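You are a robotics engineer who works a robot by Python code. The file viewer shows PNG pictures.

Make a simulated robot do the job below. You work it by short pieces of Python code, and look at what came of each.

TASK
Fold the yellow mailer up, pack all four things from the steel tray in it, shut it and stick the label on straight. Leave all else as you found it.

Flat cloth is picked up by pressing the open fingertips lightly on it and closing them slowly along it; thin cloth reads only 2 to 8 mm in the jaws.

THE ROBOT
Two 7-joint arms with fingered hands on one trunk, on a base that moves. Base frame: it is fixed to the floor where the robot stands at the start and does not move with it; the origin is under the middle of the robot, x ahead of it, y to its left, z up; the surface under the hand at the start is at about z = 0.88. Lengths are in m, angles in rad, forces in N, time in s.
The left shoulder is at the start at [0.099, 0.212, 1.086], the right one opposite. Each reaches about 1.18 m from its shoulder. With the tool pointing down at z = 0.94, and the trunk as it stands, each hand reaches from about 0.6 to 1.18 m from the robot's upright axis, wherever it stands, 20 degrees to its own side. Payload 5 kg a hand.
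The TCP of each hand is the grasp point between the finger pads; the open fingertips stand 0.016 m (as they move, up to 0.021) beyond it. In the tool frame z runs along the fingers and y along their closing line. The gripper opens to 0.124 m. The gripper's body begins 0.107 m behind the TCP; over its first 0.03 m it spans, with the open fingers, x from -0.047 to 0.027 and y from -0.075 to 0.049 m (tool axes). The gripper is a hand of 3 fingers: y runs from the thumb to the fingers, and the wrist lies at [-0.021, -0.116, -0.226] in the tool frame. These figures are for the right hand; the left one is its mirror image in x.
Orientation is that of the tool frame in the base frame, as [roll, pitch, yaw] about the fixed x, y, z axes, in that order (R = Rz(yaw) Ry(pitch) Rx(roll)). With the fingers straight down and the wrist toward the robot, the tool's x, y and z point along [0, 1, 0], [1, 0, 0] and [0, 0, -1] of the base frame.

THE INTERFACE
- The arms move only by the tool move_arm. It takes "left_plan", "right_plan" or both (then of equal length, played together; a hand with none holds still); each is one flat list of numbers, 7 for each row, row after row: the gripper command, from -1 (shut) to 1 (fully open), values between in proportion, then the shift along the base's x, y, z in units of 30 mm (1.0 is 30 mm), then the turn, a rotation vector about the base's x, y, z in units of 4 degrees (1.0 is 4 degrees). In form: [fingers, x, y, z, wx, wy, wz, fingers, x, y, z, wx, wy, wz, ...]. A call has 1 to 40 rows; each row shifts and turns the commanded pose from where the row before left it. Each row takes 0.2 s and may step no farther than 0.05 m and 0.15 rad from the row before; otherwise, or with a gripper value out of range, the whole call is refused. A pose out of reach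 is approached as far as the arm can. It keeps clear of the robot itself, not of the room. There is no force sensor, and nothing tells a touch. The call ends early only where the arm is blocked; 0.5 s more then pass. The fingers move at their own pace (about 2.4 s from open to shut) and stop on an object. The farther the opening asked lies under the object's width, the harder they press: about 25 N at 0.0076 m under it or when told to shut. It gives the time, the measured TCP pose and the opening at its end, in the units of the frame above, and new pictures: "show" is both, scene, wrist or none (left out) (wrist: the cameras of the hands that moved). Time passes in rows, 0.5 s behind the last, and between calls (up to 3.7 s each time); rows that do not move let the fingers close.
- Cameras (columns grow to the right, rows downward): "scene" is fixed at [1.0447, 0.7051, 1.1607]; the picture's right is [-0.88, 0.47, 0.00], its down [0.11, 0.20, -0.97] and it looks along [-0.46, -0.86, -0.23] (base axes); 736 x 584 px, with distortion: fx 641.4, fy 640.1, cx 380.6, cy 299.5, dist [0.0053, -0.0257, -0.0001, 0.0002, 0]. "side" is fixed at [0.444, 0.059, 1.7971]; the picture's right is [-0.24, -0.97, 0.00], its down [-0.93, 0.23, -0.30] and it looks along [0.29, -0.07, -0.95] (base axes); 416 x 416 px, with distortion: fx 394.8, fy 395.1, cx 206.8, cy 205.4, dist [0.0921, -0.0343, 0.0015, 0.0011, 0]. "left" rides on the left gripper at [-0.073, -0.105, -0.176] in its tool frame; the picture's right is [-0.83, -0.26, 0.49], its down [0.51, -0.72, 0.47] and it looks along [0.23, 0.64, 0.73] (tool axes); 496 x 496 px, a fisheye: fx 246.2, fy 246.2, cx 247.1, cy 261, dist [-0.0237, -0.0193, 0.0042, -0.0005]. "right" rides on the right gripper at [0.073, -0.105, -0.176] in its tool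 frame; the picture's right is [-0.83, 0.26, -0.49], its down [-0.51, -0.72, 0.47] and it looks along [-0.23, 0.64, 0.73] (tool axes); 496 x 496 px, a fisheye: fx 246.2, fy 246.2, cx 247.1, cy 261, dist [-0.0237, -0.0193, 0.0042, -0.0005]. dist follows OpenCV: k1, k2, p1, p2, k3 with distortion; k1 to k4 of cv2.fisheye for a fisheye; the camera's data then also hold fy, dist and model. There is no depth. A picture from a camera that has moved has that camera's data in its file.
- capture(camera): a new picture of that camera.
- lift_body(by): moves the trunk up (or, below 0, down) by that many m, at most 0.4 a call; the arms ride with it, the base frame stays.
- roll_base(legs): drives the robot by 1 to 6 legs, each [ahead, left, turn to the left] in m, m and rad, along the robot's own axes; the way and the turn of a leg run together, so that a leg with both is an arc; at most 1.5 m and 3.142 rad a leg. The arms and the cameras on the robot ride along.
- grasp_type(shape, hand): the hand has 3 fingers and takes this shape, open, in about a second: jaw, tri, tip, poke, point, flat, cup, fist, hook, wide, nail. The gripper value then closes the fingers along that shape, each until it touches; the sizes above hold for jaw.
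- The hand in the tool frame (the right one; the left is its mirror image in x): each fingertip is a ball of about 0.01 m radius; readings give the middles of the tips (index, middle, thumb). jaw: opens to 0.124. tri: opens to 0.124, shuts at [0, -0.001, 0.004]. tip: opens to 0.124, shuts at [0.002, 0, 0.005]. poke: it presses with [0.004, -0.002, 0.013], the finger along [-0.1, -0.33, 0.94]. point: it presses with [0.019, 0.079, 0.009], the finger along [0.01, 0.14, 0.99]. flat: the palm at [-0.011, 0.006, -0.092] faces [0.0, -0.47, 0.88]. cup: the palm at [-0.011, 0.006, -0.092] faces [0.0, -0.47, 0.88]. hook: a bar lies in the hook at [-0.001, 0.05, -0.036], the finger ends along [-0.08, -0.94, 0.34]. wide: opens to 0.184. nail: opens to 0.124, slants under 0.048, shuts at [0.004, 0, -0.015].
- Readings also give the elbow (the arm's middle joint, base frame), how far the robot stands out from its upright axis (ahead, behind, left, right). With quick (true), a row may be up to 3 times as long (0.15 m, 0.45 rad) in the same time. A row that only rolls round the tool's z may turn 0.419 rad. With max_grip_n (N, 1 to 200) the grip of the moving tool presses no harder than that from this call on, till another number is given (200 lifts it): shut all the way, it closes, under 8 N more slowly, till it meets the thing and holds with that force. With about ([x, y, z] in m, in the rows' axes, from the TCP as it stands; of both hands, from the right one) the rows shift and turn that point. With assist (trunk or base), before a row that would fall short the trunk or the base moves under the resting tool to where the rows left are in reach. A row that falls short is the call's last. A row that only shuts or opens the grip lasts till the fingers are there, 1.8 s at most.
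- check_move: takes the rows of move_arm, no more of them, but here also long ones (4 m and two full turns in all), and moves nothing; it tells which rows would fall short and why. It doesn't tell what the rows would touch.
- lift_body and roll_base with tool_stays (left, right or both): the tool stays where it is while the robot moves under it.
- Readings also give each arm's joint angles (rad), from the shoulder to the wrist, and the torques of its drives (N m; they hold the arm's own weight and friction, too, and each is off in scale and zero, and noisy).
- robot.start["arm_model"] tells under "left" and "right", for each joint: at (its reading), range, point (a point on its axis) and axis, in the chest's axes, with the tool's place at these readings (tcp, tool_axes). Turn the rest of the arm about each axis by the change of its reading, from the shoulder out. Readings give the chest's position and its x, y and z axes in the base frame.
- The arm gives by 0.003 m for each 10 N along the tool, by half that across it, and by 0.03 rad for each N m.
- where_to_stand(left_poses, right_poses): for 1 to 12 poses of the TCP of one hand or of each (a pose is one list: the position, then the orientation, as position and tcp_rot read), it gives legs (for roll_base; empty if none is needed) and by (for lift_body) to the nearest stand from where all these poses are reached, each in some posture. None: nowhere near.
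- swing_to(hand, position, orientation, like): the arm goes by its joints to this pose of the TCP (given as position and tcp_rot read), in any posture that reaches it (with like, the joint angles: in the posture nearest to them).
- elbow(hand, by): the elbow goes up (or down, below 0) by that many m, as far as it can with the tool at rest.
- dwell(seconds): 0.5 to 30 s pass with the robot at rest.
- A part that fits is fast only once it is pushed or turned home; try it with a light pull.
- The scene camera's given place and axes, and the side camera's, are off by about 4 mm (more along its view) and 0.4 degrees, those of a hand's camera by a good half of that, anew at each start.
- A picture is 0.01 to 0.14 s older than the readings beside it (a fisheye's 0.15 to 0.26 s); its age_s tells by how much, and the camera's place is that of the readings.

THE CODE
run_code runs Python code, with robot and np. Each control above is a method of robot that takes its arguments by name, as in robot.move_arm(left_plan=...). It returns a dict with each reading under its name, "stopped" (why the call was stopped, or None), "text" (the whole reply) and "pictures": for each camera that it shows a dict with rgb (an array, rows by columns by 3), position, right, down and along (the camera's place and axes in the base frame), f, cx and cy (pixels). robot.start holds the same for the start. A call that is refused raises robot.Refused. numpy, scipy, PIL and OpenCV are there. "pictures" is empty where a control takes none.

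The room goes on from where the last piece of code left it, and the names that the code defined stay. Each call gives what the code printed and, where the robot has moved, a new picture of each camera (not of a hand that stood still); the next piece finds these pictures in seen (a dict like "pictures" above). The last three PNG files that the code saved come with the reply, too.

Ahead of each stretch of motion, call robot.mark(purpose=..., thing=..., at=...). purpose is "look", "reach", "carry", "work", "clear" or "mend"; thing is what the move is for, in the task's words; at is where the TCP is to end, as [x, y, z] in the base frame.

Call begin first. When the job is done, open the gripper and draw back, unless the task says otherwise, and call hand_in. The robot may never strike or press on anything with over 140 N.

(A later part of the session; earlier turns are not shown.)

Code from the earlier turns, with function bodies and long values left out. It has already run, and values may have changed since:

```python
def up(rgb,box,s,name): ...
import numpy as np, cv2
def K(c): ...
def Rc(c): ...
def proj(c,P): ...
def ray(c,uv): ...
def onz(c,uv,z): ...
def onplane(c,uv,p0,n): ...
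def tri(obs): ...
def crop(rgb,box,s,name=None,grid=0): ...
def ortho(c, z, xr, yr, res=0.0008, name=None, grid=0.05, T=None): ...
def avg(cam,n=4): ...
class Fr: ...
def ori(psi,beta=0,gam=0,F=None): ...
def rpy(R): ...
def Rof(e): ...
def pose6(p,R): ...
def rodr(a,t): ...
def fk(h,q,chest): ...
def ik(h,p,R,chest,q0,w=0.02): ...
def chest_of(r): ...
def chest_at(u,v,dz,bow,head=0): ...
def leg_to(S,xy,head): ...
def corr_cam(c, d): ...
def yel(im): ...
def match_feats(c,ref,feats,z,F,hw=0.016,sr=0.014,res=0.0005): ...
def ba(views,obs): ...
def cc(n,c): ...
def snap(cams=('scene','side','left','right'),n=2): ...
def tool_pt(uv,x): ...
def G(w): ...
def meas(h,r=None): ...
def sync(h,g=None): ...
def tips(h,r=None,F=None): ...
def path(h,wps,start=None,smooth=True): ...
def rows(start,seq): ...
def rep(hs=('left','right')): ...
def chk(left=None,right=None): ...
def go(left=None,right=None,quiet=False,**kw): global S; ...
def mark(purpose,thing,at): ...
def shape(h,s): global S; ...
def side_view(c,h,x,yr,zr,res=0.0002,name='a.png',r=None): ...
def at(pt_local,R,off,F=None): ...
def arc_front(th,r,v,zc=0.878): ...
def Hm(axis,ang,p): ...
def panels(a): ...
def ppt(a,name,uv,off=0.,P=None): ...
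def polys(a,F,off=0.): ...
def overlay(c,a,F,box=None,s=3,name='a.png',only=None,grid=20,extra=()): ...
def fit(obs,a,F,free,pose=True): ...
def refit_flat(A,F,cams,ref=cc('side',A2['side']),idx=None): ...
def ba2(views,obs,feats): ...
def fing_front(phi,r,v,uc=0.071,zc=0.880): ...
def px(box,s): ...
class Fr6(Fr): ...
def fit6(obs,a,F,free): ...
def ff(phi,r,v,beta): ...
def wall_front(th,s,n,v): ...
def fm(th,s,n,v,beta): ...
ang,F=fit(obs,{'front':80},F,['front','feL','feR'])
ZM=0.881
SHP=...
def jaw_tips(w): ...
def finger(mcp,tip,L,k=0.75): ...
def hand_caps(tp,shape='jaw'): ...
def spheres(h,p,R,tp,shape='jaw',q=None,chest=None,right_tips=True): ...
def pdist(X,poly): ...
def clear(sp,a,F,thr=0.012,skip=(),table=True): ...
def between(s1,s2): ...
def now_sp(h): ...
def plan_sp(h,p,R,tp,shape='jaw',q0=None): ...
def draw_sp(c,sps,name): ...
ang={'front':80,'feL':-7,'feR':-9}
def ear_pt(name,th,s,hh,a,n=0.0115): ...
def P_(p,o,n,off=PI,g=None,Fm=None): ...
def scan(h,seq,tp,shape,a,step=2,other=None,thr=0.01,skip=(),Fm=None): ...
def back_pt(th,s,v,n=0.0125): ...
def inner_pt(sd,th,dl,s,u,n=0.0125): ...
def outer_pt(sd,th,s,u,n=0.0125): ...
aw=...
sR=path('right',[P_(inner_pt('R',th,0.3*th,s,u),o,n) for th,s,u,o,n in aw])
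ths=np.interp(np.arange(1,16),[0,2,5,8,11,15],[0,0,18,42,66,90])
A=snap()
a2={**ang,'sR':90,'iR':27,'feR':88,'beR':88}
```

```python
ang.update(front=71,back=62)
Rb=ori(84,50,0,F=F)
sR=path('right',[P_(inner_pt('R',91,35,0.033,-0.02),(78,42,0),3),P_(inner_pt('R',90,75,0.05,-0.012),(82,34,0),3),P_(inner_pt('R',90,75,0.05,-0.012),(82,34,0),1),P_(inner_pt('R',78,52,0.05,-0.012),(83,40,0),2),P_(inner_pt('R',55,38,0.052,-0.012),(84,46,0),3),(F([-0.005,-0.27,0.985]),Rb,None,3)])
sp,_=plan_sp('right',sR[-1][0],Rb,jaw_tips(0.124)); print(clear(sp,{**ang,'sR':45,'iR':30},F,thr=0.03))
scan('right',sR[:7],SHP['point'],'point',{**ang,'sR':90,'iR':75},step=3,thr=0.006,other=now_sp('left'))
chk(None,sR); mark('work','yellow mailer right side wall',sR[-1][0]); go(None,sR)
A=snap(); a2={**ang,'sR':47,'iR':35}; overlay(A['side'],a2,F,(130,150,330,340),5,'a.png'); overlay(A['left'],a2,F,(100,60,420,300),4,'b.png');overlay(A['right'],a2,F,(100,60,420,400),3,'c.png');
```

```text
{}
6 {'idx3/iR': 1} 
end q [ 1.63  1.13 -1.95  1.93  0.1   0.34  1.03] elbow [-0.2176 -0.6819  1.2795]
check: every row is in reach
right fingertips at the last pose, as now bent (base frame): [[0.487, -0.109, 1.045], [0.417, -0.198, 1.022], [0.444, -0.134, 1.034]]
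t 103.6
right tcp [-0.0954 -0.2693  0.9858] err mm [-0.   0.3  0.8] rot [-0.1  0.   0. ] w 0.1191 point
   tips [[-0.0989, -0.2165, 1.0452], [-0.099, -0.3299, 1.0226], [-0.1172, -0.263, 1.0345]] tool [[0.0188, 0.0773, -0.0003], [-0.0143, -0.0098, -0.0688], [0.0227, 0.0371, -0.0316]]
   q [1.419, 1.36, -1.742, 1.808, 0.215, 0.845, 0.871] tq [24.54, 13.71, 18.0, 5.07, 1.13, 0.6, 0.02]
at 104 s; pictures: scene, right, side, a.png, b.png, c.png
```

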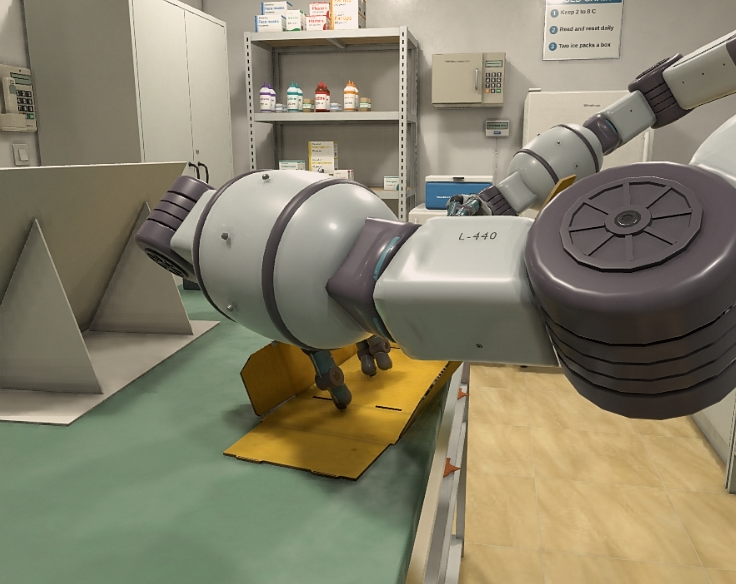

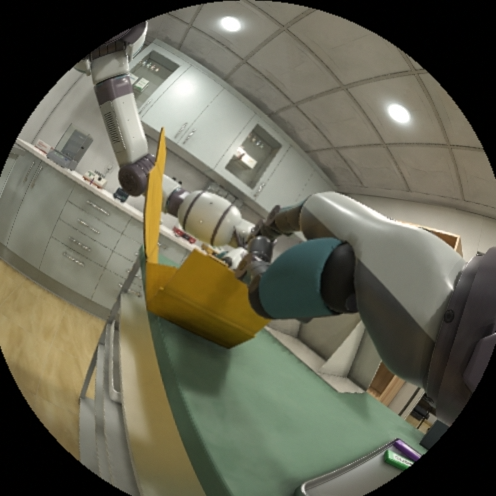

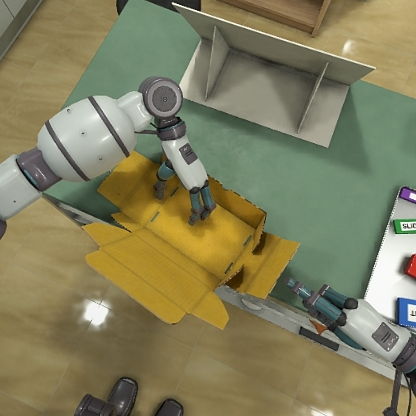

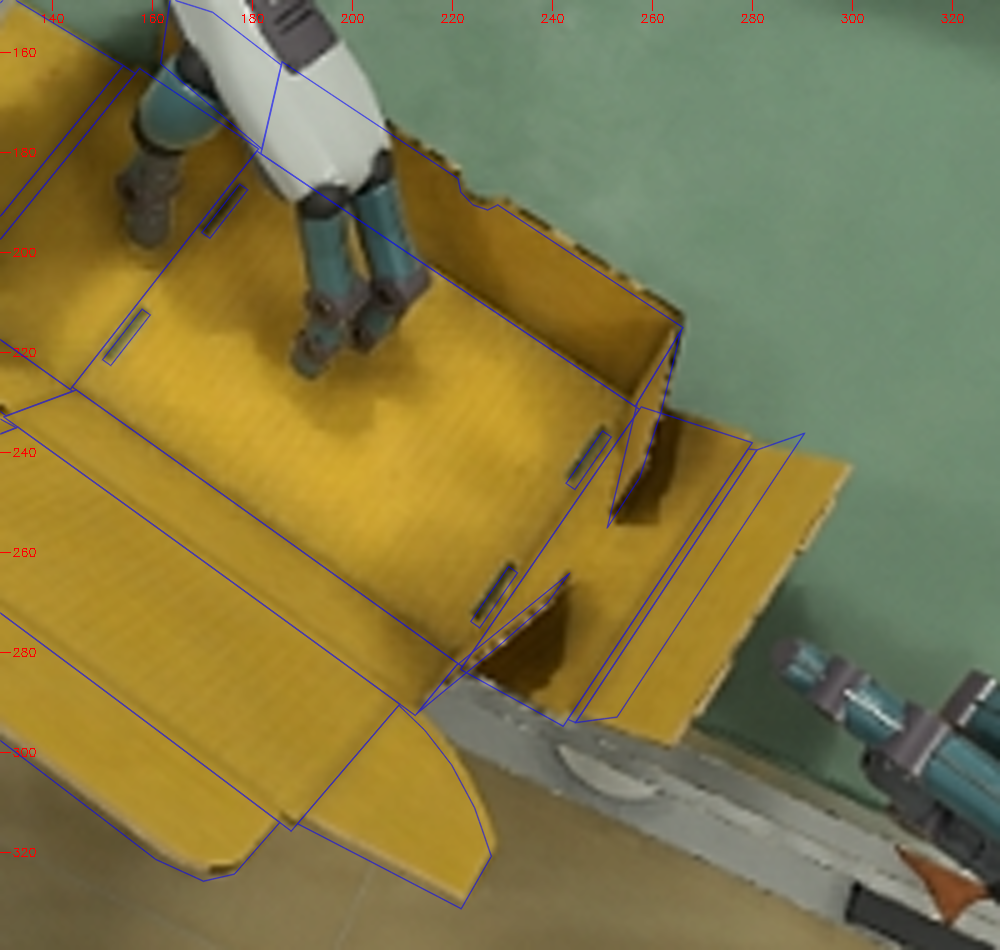

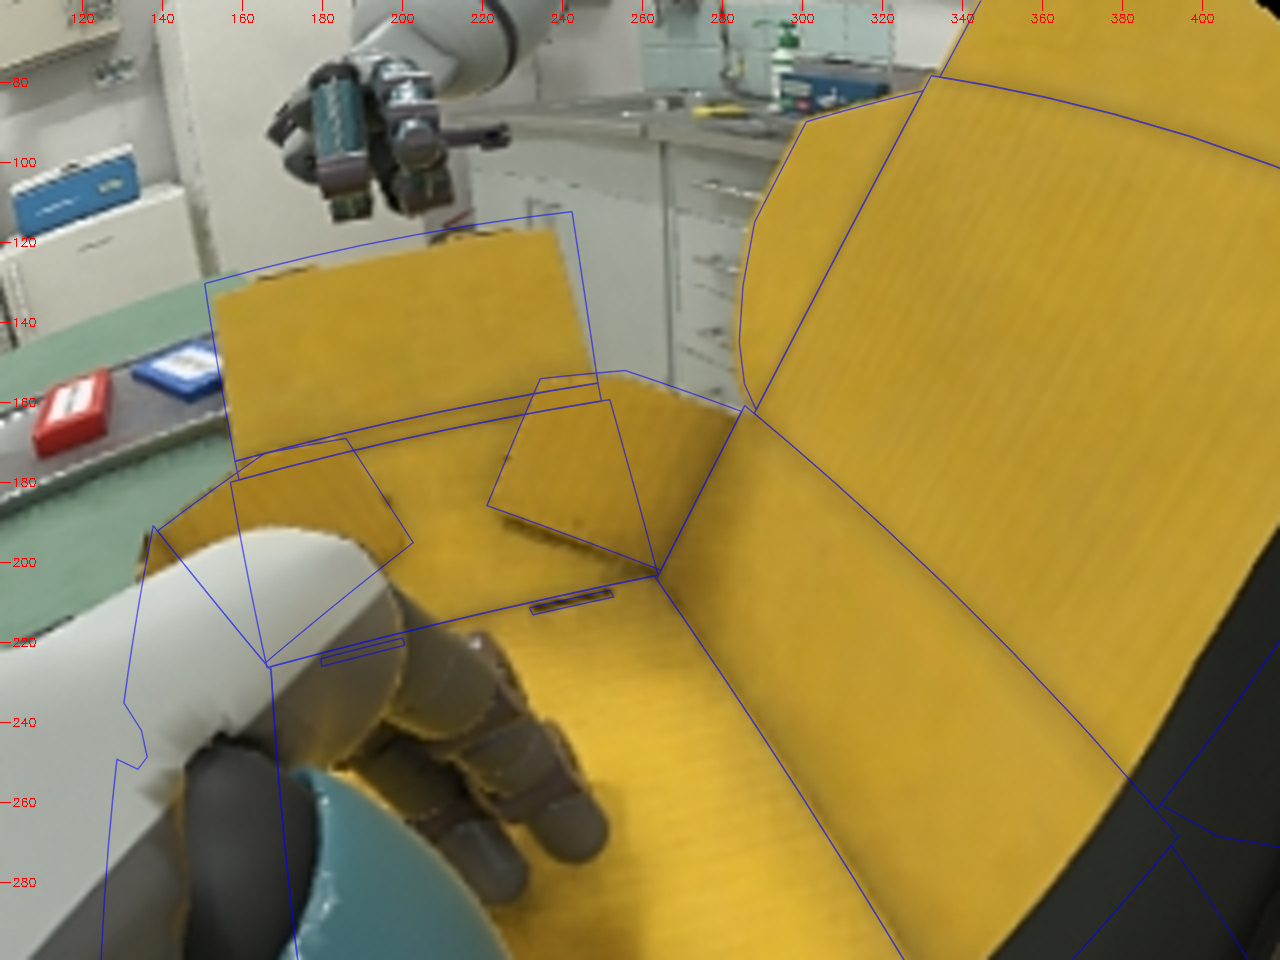

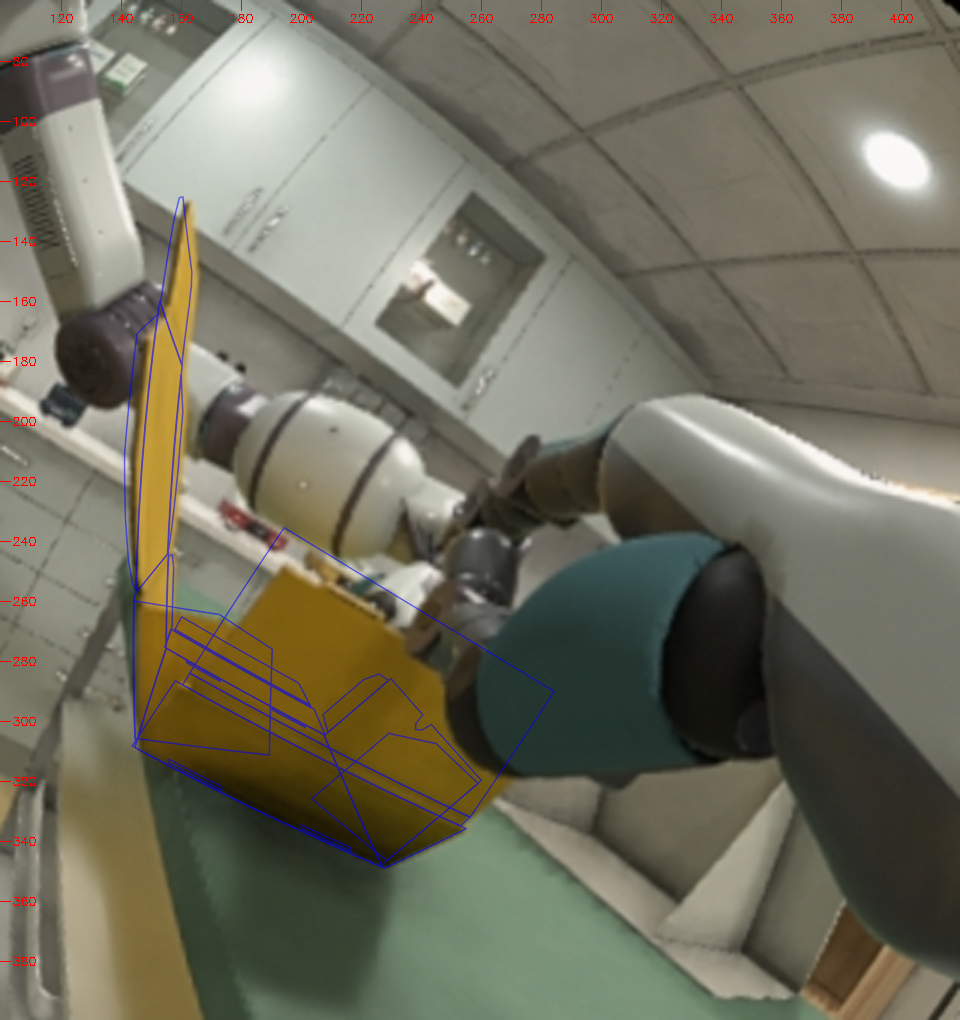

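```python
shape('right','jaw'); ang.update(sR=45,iR=15)
def roll_pose(sd,th,dl,sf,st_,u=0.0,nf=0.0135,nt=0.013,lift=0.0,psi=90,Fm=None):
    Fm=Fm or F; sg=1 if sd=='L' else -1
    Pf=inner_pt(sd,th,dl,sf,u,nf)+[0,0,lift]; Pt=outer_pt(sd,th,st_,u,nt); d=Pf-Pt
    be=np.degrees(np.arctan2(d[2],-sg*d[1])); w=np.linalg.norm(d)-0.021
    R=ori(-sg*psi,be,0,F=Fm); return Fm((Pf+Pt)/2)-0.004*R[:,2],R,w,be
rw=[(90,55,0.052,0.056,0.0135,0.0145,0.001,4),(90,80,0.052,0.056,0.0135,0.014,0.002,3),(90,105,0.051,0.054,0.0135,0.013,0.003,3),(90,130,0.05,0.048,0.013,0.012,0.003,3),(90,150,0.048,0.041,0.012,0.0115,0.003,3)]
wp=[]
Rs_=ori(86,54,0,F=F); wp.append((at([-0.009,-0.212,0.982],Rs_,jaw_tips(0.062)[0],F),Rs_,G(0.062),5))
Rs_=ori(88,55,0,F=F); wp.append((at([-0.009,-0.15,1.005],Rs_,jaw_tips(0.058)[0],F),Rs_,G(0.058),4))
for th,dl,sf,st_,nf,nt,lf,n in rw:
    p,R,w,be=roll_pose('R',th,dl,sf,st_,0,nf,nt,lf); print(dl,F.inv(p),round(w,4),round(be,1)); wp.append((p,R,G(w),n))
sR=path('right',wp)
T_=[0,5,9,13,16,19,22,25]; th_=np.interp(np.arange(1,26),T_,[45,45,70,90,90,90,90,90]); dl_=np.interp(np.arange(1,26),T_,[15,15,30,55,80,105,130,150])
scan('right',sR,None,'jaw',lambda i:{**ang,'sR':th_[i],'iR':dl_[i],'feR':88,'beR':88},step=1,thr=0.005,other=now_sp('left')); chk(None,sR)
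```

```text
55 [ 0.     -0.1047  0.973 ] 0.0643 51.8
80 [ 0.     -0.096   0.9645] 0.0623 35.7
105 [-0.     -0.0921  0.9527] 0.0559 21.3
130 [-0.     -0.0934  0.9382] 0.0453 9.1
150 [-0.     -0.0986  0.9274] 0.0322 3.1
2 {'idx3/iR': 3, 'mid3/iR': 4} 
3 {'idx3/iR': 2, 'mid3/iR': 3} 
4 {'mid3/iR': -1, 'idx2/iR': -1, 'idx3/iR': -1, 'mid2/iR': -1} 
9 {'mid3/iR': 2, 'idx3/iR': 2} 
10 {'mid3/iR': -4, 'idx3/iR': -4} 
11 {'mid3/iR': -5, 'idx3/iR': -4} 
12 {'mid3/iR': 2, 'idx3/iR': 2, 'th3/sR': 3} 
13 {'th3/sR': 1, 'mid3/iR': 3, 'idx3/iR': 3} 
14 {'th3/sR': 2, 'mid3/iR': 3, 'idx3/iR': 3} 
15 {'th3/sR': 2, 'mid3/iR': 3, 'idx3/iR': 3} 
16 {'th3/sR': 2, 'mid3/iR': 4, 'idx3/iR': 4} 
17 {'th3/sR': 1, 'mid3/iR': 4, 'idx3/iR': 4} 
18 {'th3/sR': 1, 'mid3/iR': 4, 'idx3/iR': 4} 
19 {'th3/sR': 1, 'mid3/iR': 4, 'idx3/iR': 4} 
20 {'th3/sR': 0, 'mid3/iR': 3, 'idx3/iR': 3} 
21 {'th3/sR': 0, 'mid3/iR': 3, 'idx3/iR': 3} 
22 {'th3/sR': 0, 'mid3/iR': 2, 'idx3/iR': 2} 
23 {'th3/sR': 0, 'idx3/iR': 0, 'mid3/iR': 1} 
24 {'th3/sR': -1, 'idx3/iR': 1, 'mid3/iR': 2} 
end q [ 2.    0.85 -2.22  1.93 -1.17  0.41  2.46] elbow [-0.1222 -0.5795  1.3725]
check: every row is in reach
right fingertips at the last pose, as now bent (base frame): [[0.639, 0.007, 0.927], [0.656, -0.01, 0.926], [0.536, -0.092, 0.921]]
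at 106 s; pictures: scene, right, side
```

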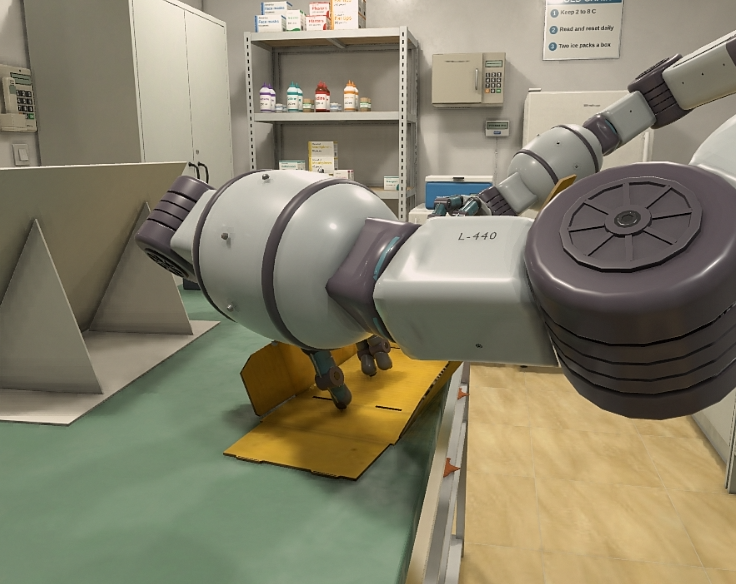

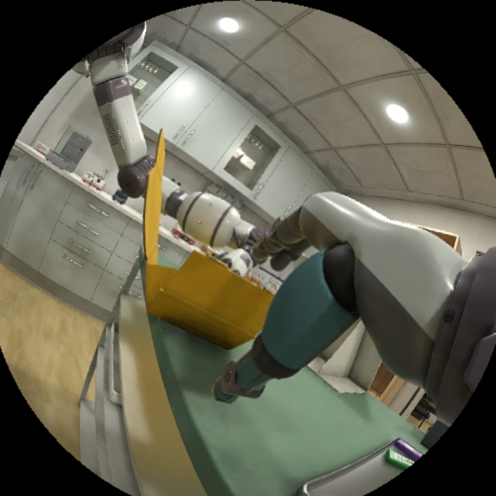

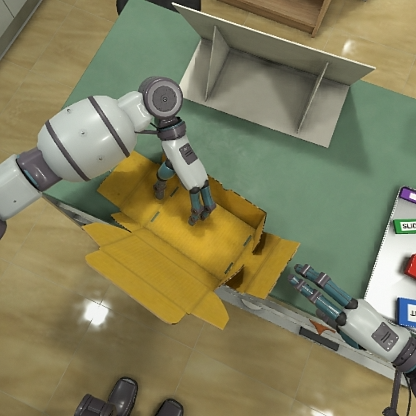

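```python
wp[0]=wp[0][:3]+(7,)
sR=path('right',wp[:5]); mark('work','yellow mailer right side wall',sR[-1][0]); go(None,sR,max_grip_n=14); rep(('left',))
A=snap(); a2={**ang,'sR':90,'iR':105,'feR':88,'beR':88}; overlay(A['side'],a2,F,(130,150,330,340),5,'a.png'); overlay(A['left'],a2,F,(100,60,420,300),4,'b.png');overlay(A['right'],a2,F,(100,100,420,440),3.5,'c.png');
```

```text
t 111.2
right tcp [-0.0562 -0.0965  0.9625] err mm [ 0.3 -0.5  9.8] rot [ 1.5 -0.7  0.2] w 0.0578 jaw
   tips [[-0.0563, -0.0572, 0.9726], [-0.0321, -0.0597, 0.9742], [-0.0632, -0.131, 0.9436]] tool [[0.0075, 0.0395, 0.0056], [-0.0168, 0.042, 0.0051], [0.0005, -0.0398, 0.0037]]
   q [1.979, 0.949, -2.241, 1.922, -0.154, 0.328, 1.396] tq [26.16, -0.79, 6.57, 1.1, -1.51, -1.71, -0.21]
left tcp [-0.0146  0.07    0.9021] err mm [-0.6  0.9  6.4] rot [ 0.  -0.4  0. ] w 0.0851 jaw
   tips [[-0.036, 0.0226, 0.9059], [-0.0155, 0.0167, 0.8948], [-0.0073, 0.1218, 0.8965]] tool [[-0.0092, 0.0512, 0.0044], [0.0149, 0.0515, 0.0044], [-0.0031, -0.0523, 0.004]]
   q [1.182, 0.414, -0.934, 1.204, 1.742, -1.745, -0.986] tq [32.23, 8.14, 9.43, 7.65, -0.54, 0.26, -0.16]
at 111 s; pictures: scene, right, side, a.png, b.png, c.png
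```

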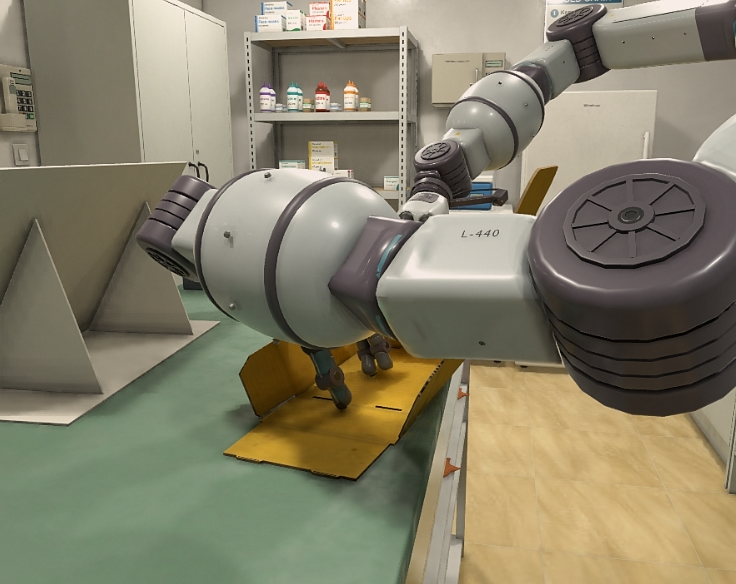

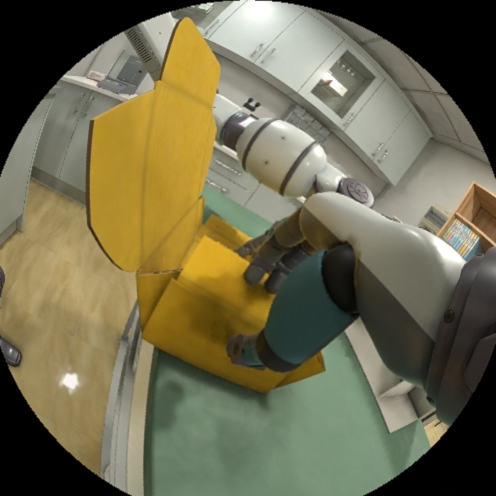

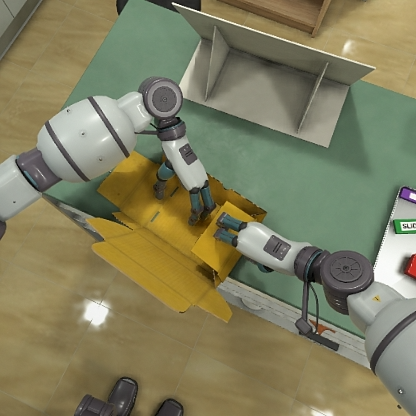

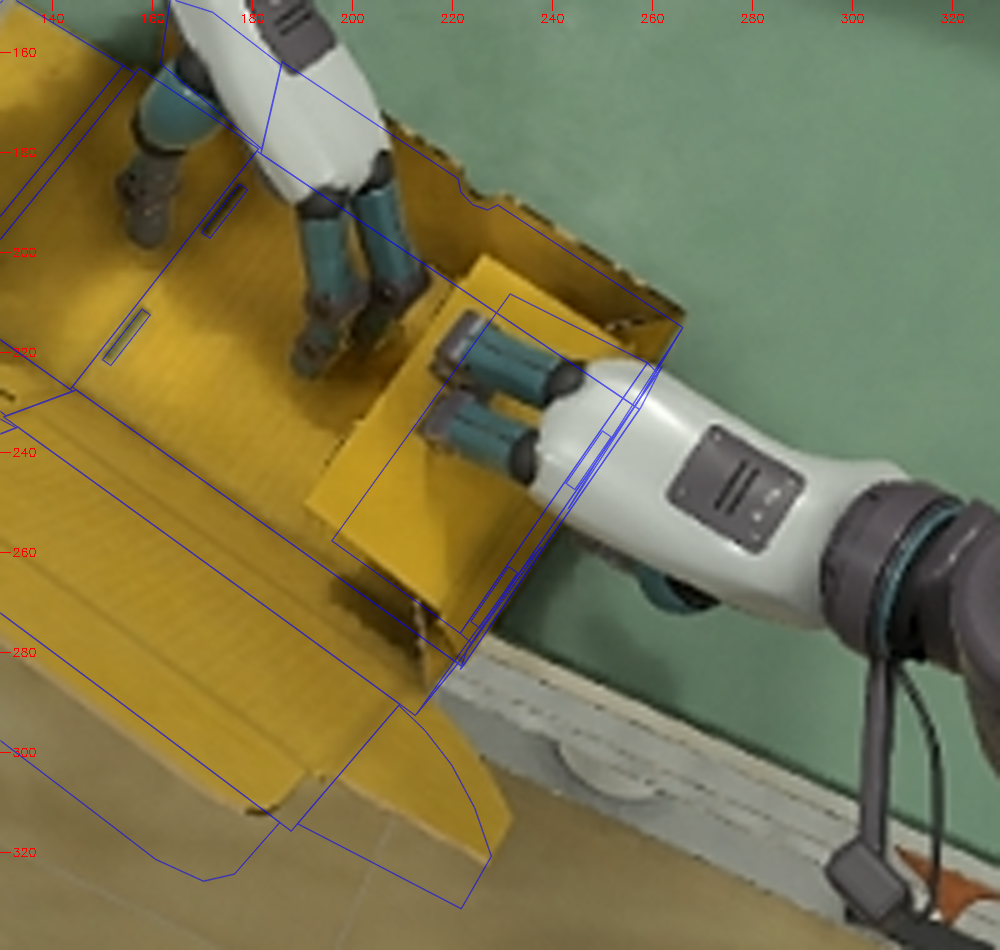

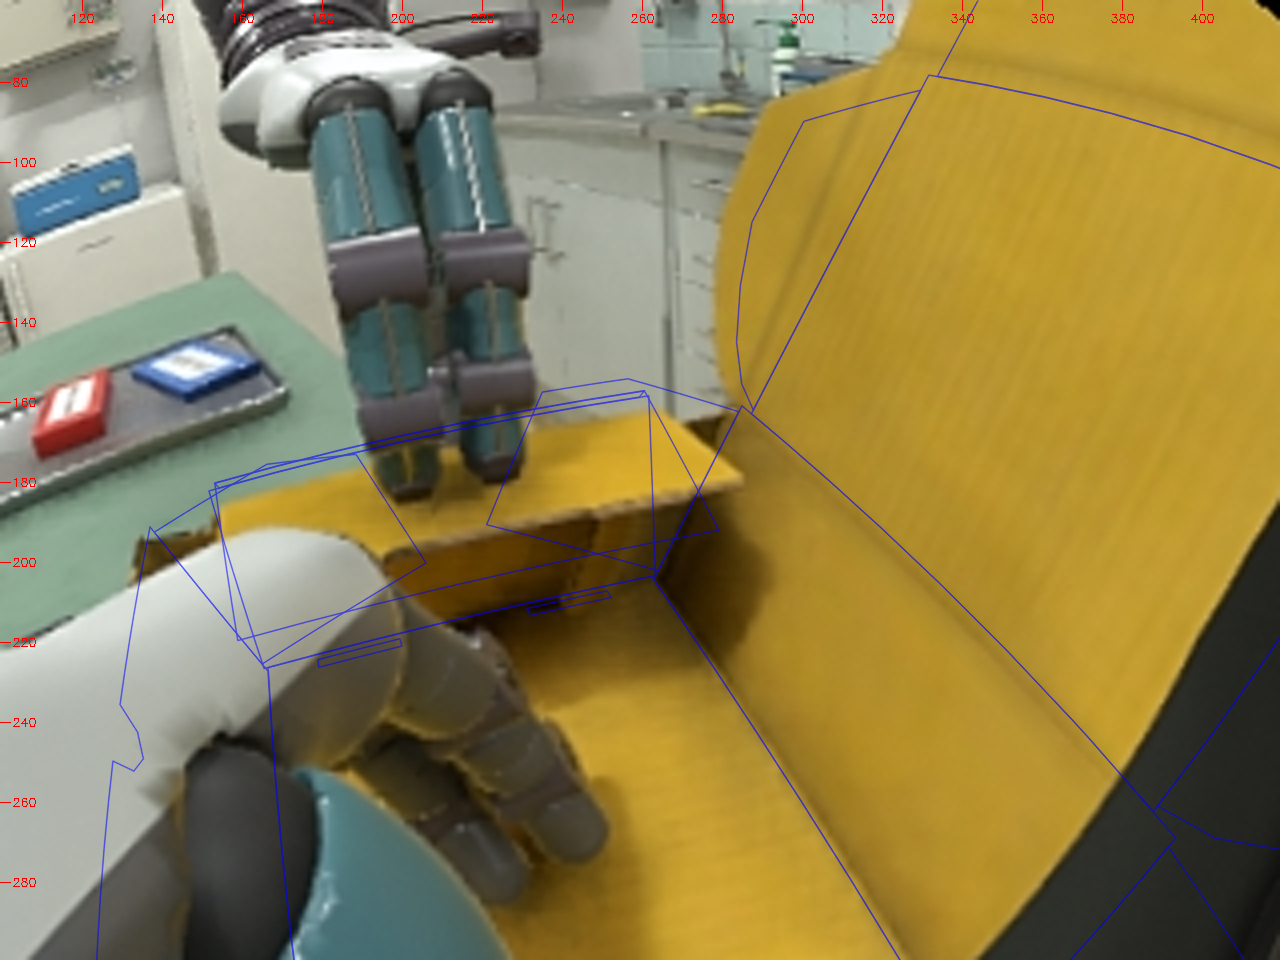

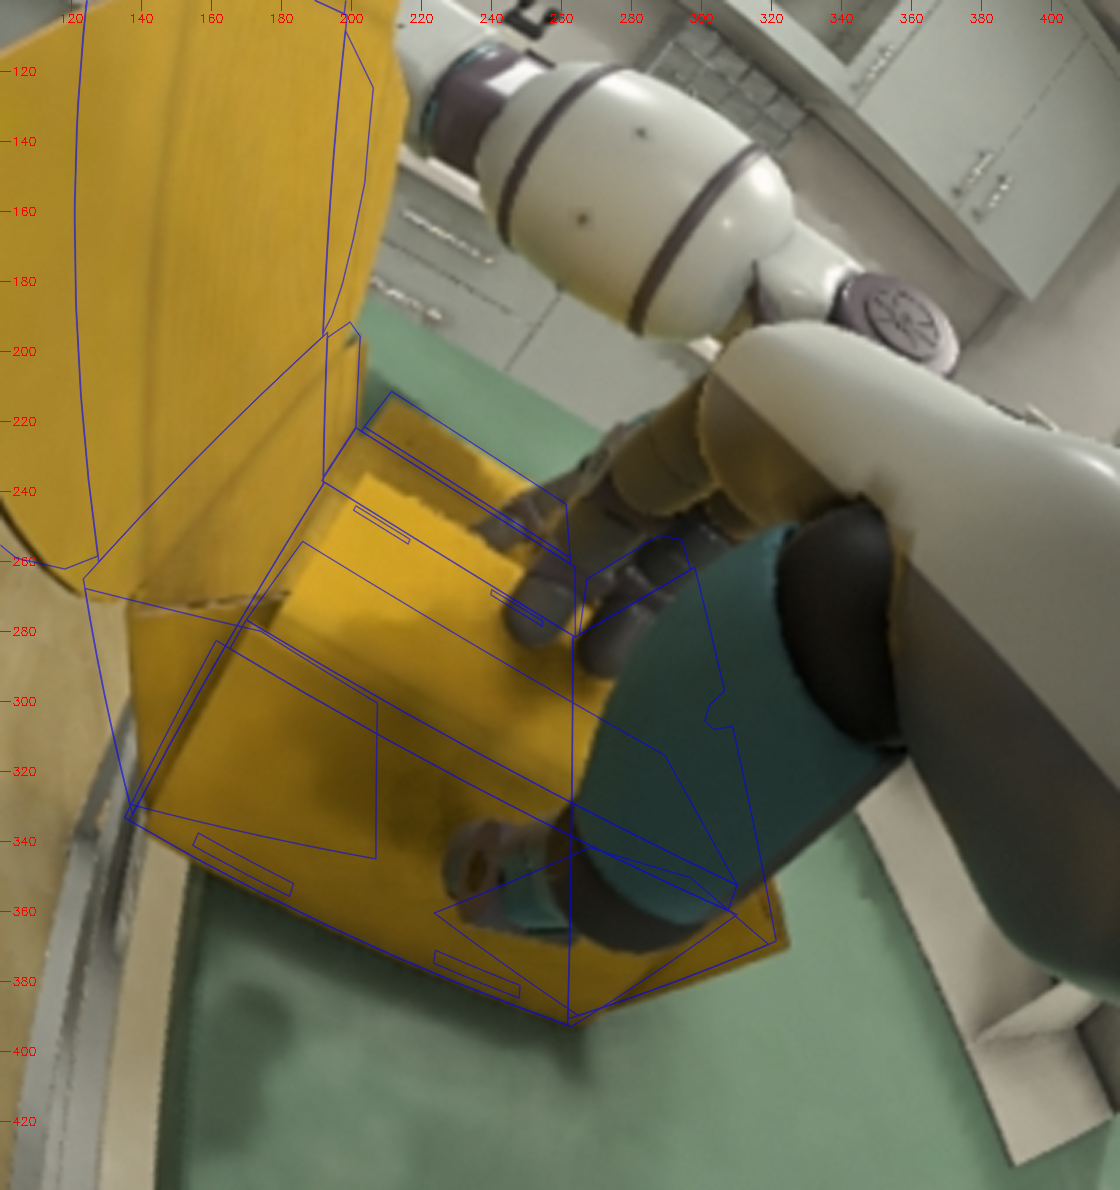

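```python
C=snap(n=3)
ang.update(front=70,back=69,sR=98,iR=80,feR=105,beR=112)
a=crop(C['right']['rgb'],(60,120,420,440),3,'a.png',20)
b=overlay(C['side'],ang,F,s=5,name='b.png')
c=crop(C['left']['rgb'],(0,0,496,496),2,'c.png',20)
```

```text
at 111 s; pictures: a.png, b.png, c.png
```

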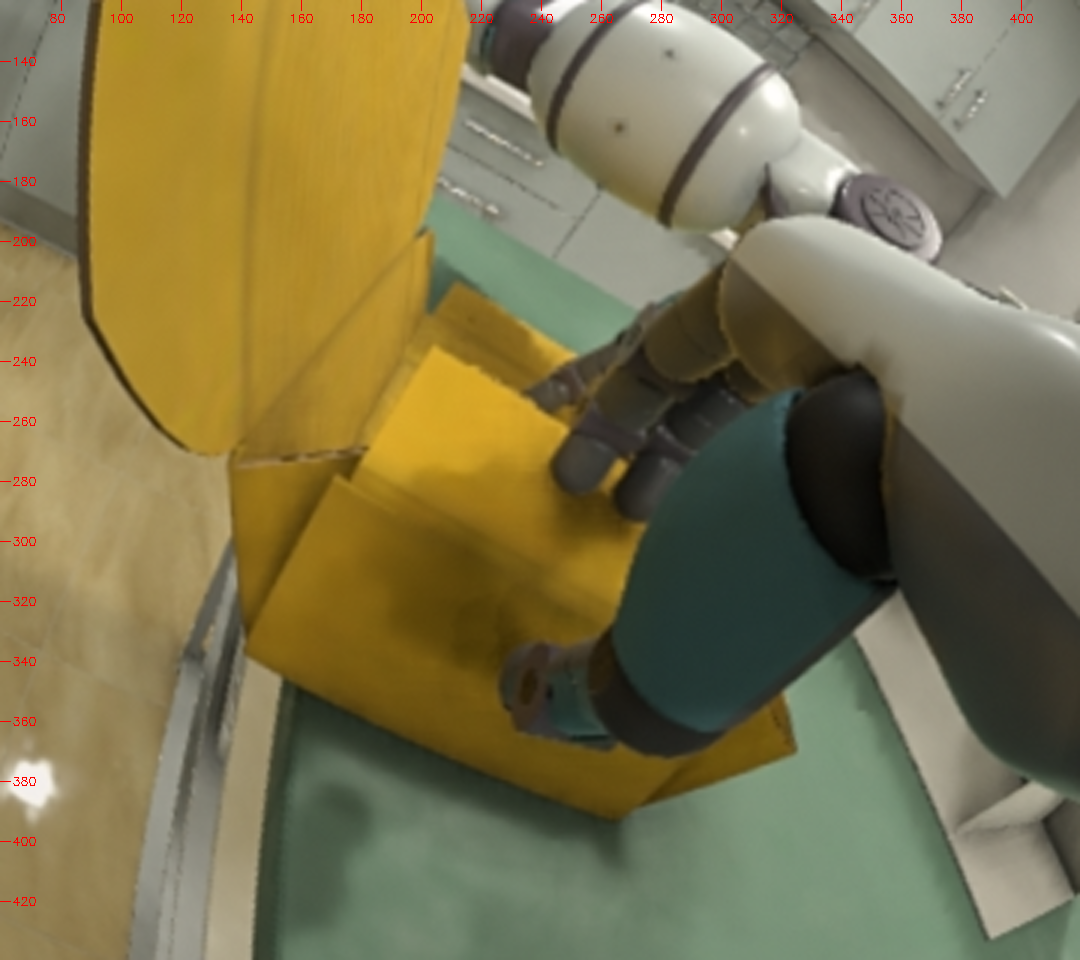

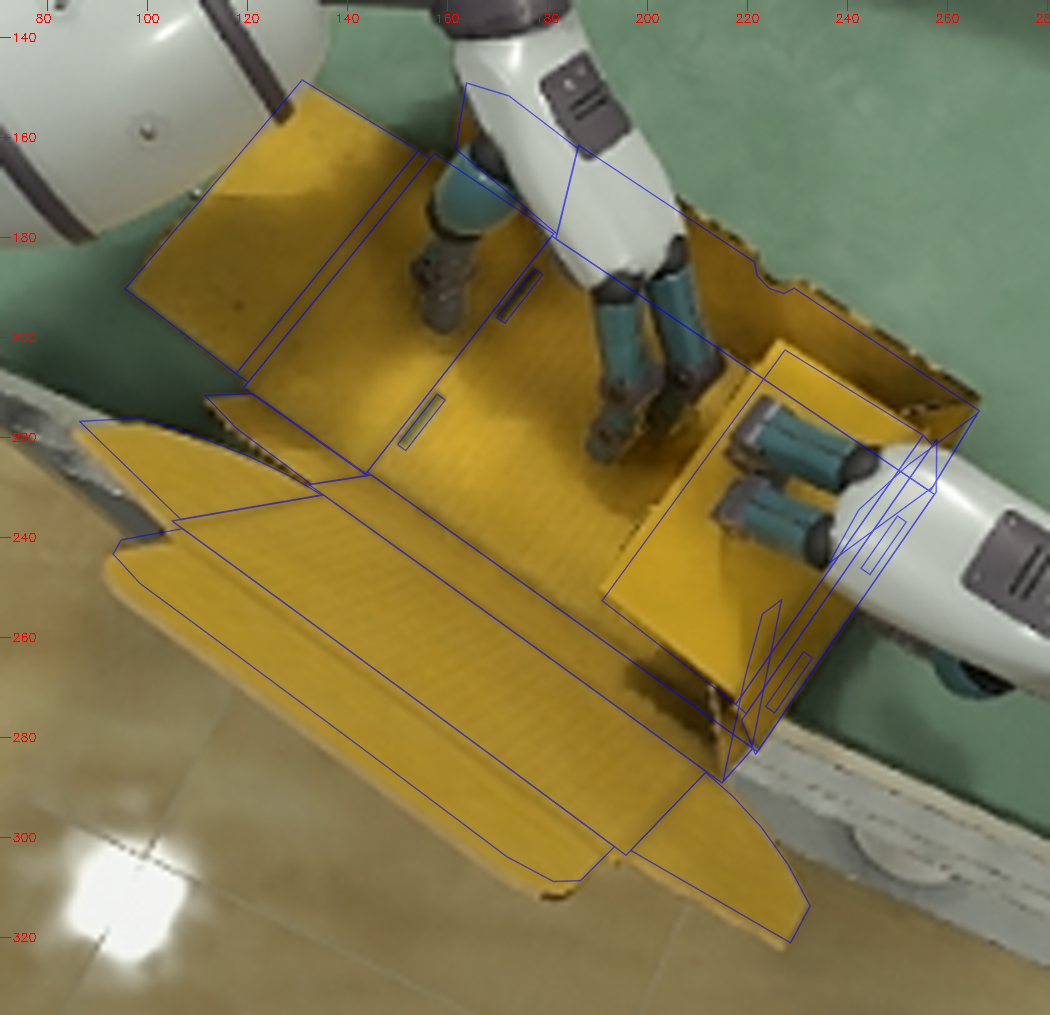

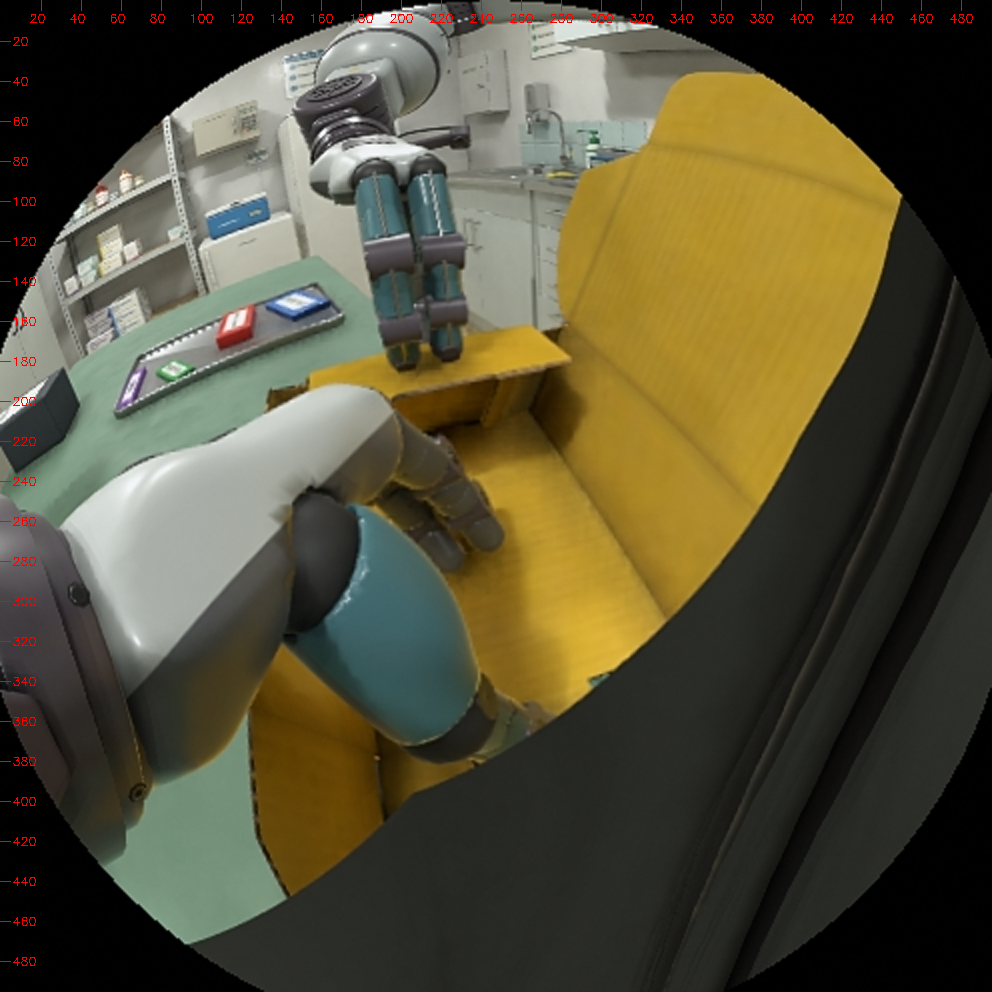

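```python
print(tips('right',F=F)); print(tips('left',F=F))
pa=px((60,120),3); pc=px((0,0),2)
bx=None
uv=np.concatenate([proj(C['side'],p) for k,p in polys(ang,F).items()]); bx=(max(0,int(uv[:,0].min())-15),max(0,int(uv[:,1].min())-15)); print(bx)
pb=px(bx,5)
obs=[(C['right'],'sR',(-0.0755,-0.1135),pa(247,652)),(C['right'],'sR',(0.0755,-0.1135),pa(620,818)),(C['right'],'sR',(-0.0755,-0.188),pa(335,477)),
(C['right'],'iR',(-0.0695,-0.267),pa(434,346)),(C['right'],'back',(-0.1495,-0.111),pa(232,453)),(C['right'],'front',(0.147,-0.111),pa(796,750)),
(C['side'],'iR',(-0.0695,-0.267),pb(603,600)),(C['side'],'iR',(0.0685,-0.267),pb(778,339)),(C['side'],'front',(0.147,-0.111),pb(978,405)),(C['side'],'back',(-0.1495,-0.111),pb(722,782)),
(C['left'],'iR',(-0.0695,-0.267),pc(572,360)),(C['left'],'iR',(-0.072,-0.1955),pc(532,326)),(C['side'],'iL',(-0.0695,0.267),pb(126,290)),(C['side'],'iL',(0.0685,0.267),pb(302,80))]
a2=dict(ang); a2['tR']=40
a2,F2=fit(obs,a2,F,['sR','iR','tR','front','back'])
print(F.inv(F2.o),F2.deg-F.deg)
Pn=panels(a2)
for nm,t,pn in zip(('idx','mid','th'),tips('right',F=F2),('iR','iR','sR')):
    T=Pn[pn][0]; l=np.linalg.inv(T)@np.r_[t-[0,0,ZM],1]; print(nm,l[:3].round(4), 's',-l[1]-(0.1955 if pn=='iR' else 0.1135))
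overlay(C['right'],a2,F2,box=(60,120,420,440),s=3,name='a.png')
overlay(C['left'],a2,F2,box=(110,130,330,290),s=5,name='c.png',only=('sR','iR','tR','feR','beR','back','base'))
crop(C['left']['rgb'],(110,130,330,290),5,'b.png',20);
```

```text
[[-0.0073 -0.054   0.9726]
 [ 0.017  -0.0518  0.9742]
 [ 0.0001 -0.1278  0.9436]]
[[-0.0027  0.0282  0.9059]
 [ 0.0186  0.0264  0.8948]
 [ 0.0066  0.131   0.8965]]
(71, 133)
res [-3.  -1.  -0.3  0.5 -0.6 -1.3 -1.8 -1.9 -0.6 -0.2 -0.4 -0.7 -0.8 -2.4  0.1 -0.8  0.6 -1.1  1.3 -1.1 -3.3  0.9 -4.5  0.6 -0.3  0.  -0.7 -0.2]
{'sR': np.float64(100.5), 'iR': np.float64(73.4), 'tR': np.float64(58.5), 'front': np.float64(69.7), 'back': np.float64(68.3)} pose in B [-0.0358 -0.0057  0.    ] -10.23
[0.003  0.0004 0.    ] 0.7982915501684715
idx [-0.011  -0.2356 -0.0115] s 0.040100005933046856
mid [ 0.0133 -0.2376 -0.0128] s 0.042094775409858176
th [-0.0047 -0.1724 -0.0258] s 0.05891875153895561
at 111 s; pictures: a.png, c.png, b.png
```

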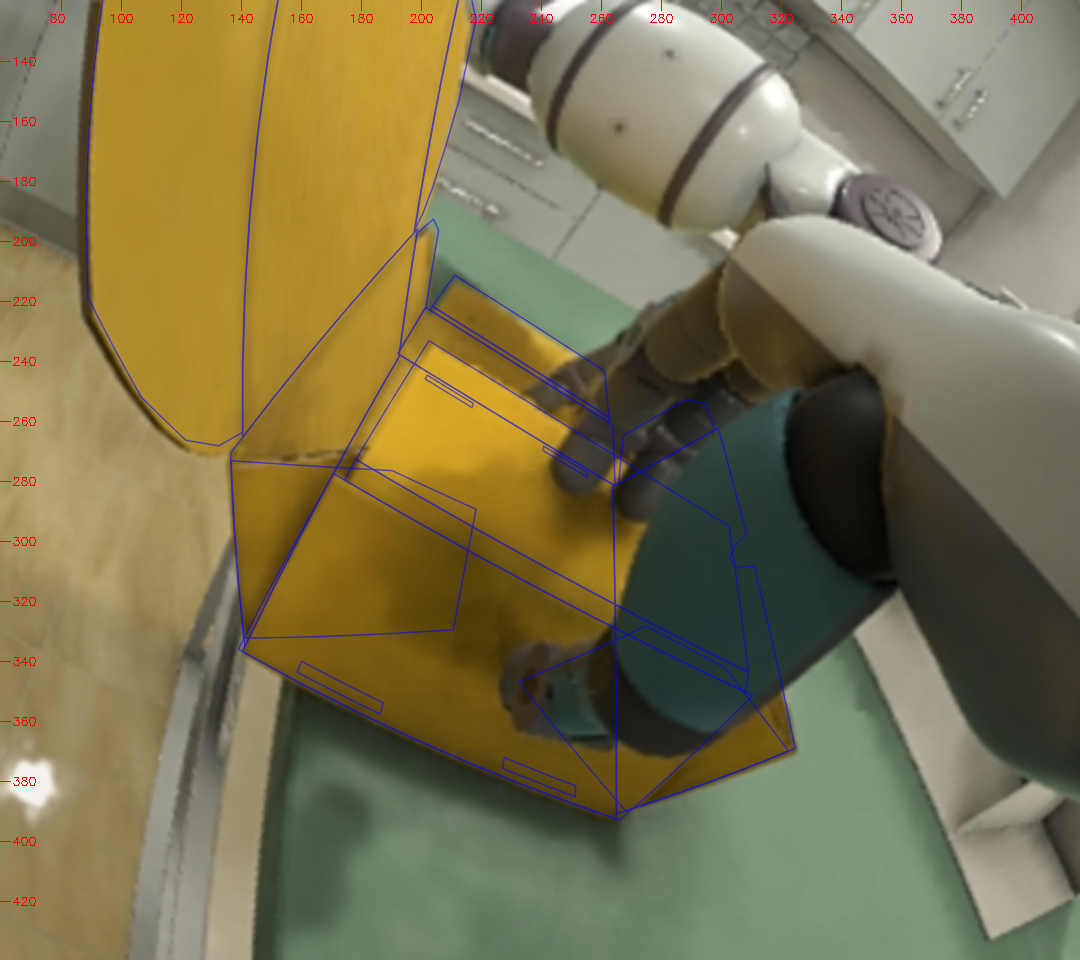

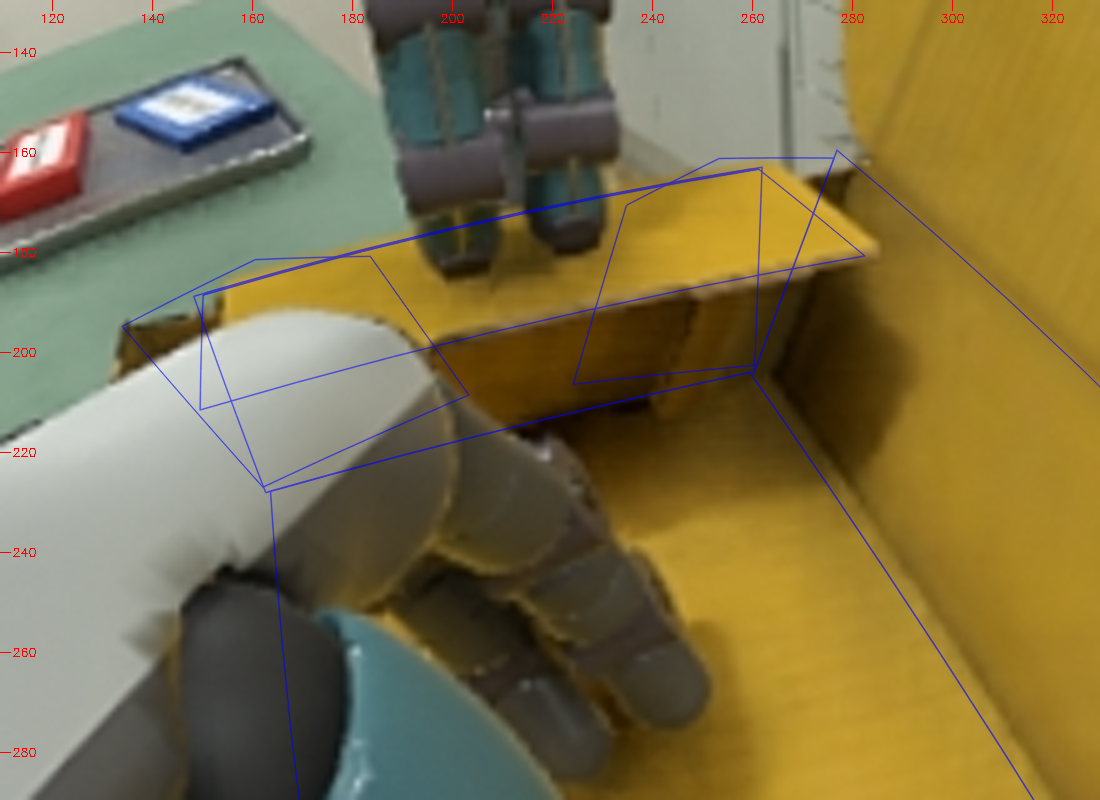

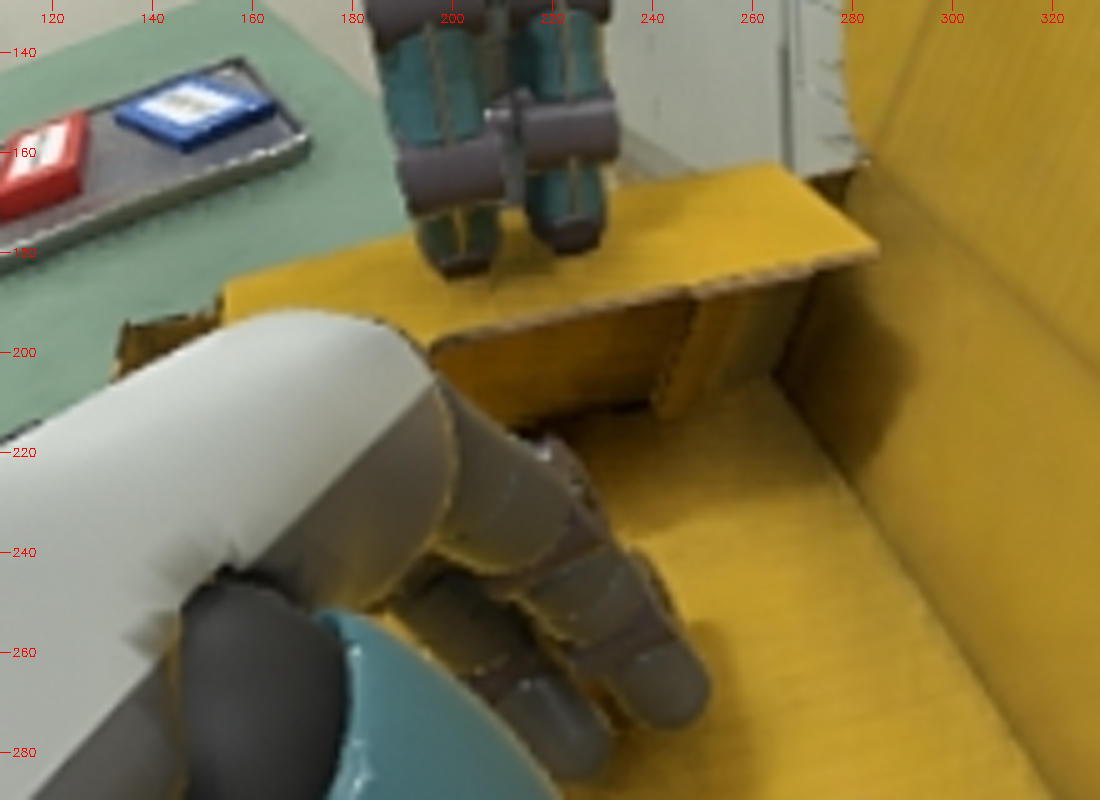

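```python
for w in (0.03,0.048,0.058,0.07,0.09,0.124):
    t=jaw_tips(w); Pq=finger((0.010,0.041,-0.095),np.array(t[0]),(0.056,0.031,0.022)); d=Pq[-1]-Pq[-2]; print(w,'distal dir toward thumb deg',np.degrees(np.arctan2(-d[1],d[2])).round(1))
print([ (F.inv(w[0]).round(4), w[3]) for w in wp])
C2=snap(('scene',),3)
print(proj(C2['scene'],F([0,-0.09,0.95])))
crop(C2['scene']['rgb'],(0,0,736,584),1.5,'a.png',40)
crop(C['right']['rgb'],(220,230,300,310),12,'b.png',10);
crop(C['left']['rgb'],(175,130,245,200),12,'c.png',10);
```

```text
0.03 distal dir toward thumb deg 45.0
0.048 distal dir toward thumb deg 42.0
0.058 distal dir toward thumb deg 39.5
0.07 distal dir toward thumb deg 36.3
0.09 distal dir toward thumb deg 28.6
0.124 distal dir toward thumb deg 10.1
[(array([-0.0019, -0.2402,  0.9516]), 7), (array([-0.0009, -0.1762,  0.9758]), 4), (array([ 0.    , -0.1047,  0.973 ]), 4), (array([ 0.    , -0.096 ,  0.9645]), 3), (array([-0.    , -0.0921,  0.9527]), 3), (array([-0.    , -0.0934,  0.9382]), 3), (array([-0.    , -0.0986,  0.9274]), 3)]
[413.6194 305.6198]
at 111 s; pictures: a.png, b.png, c.png
```

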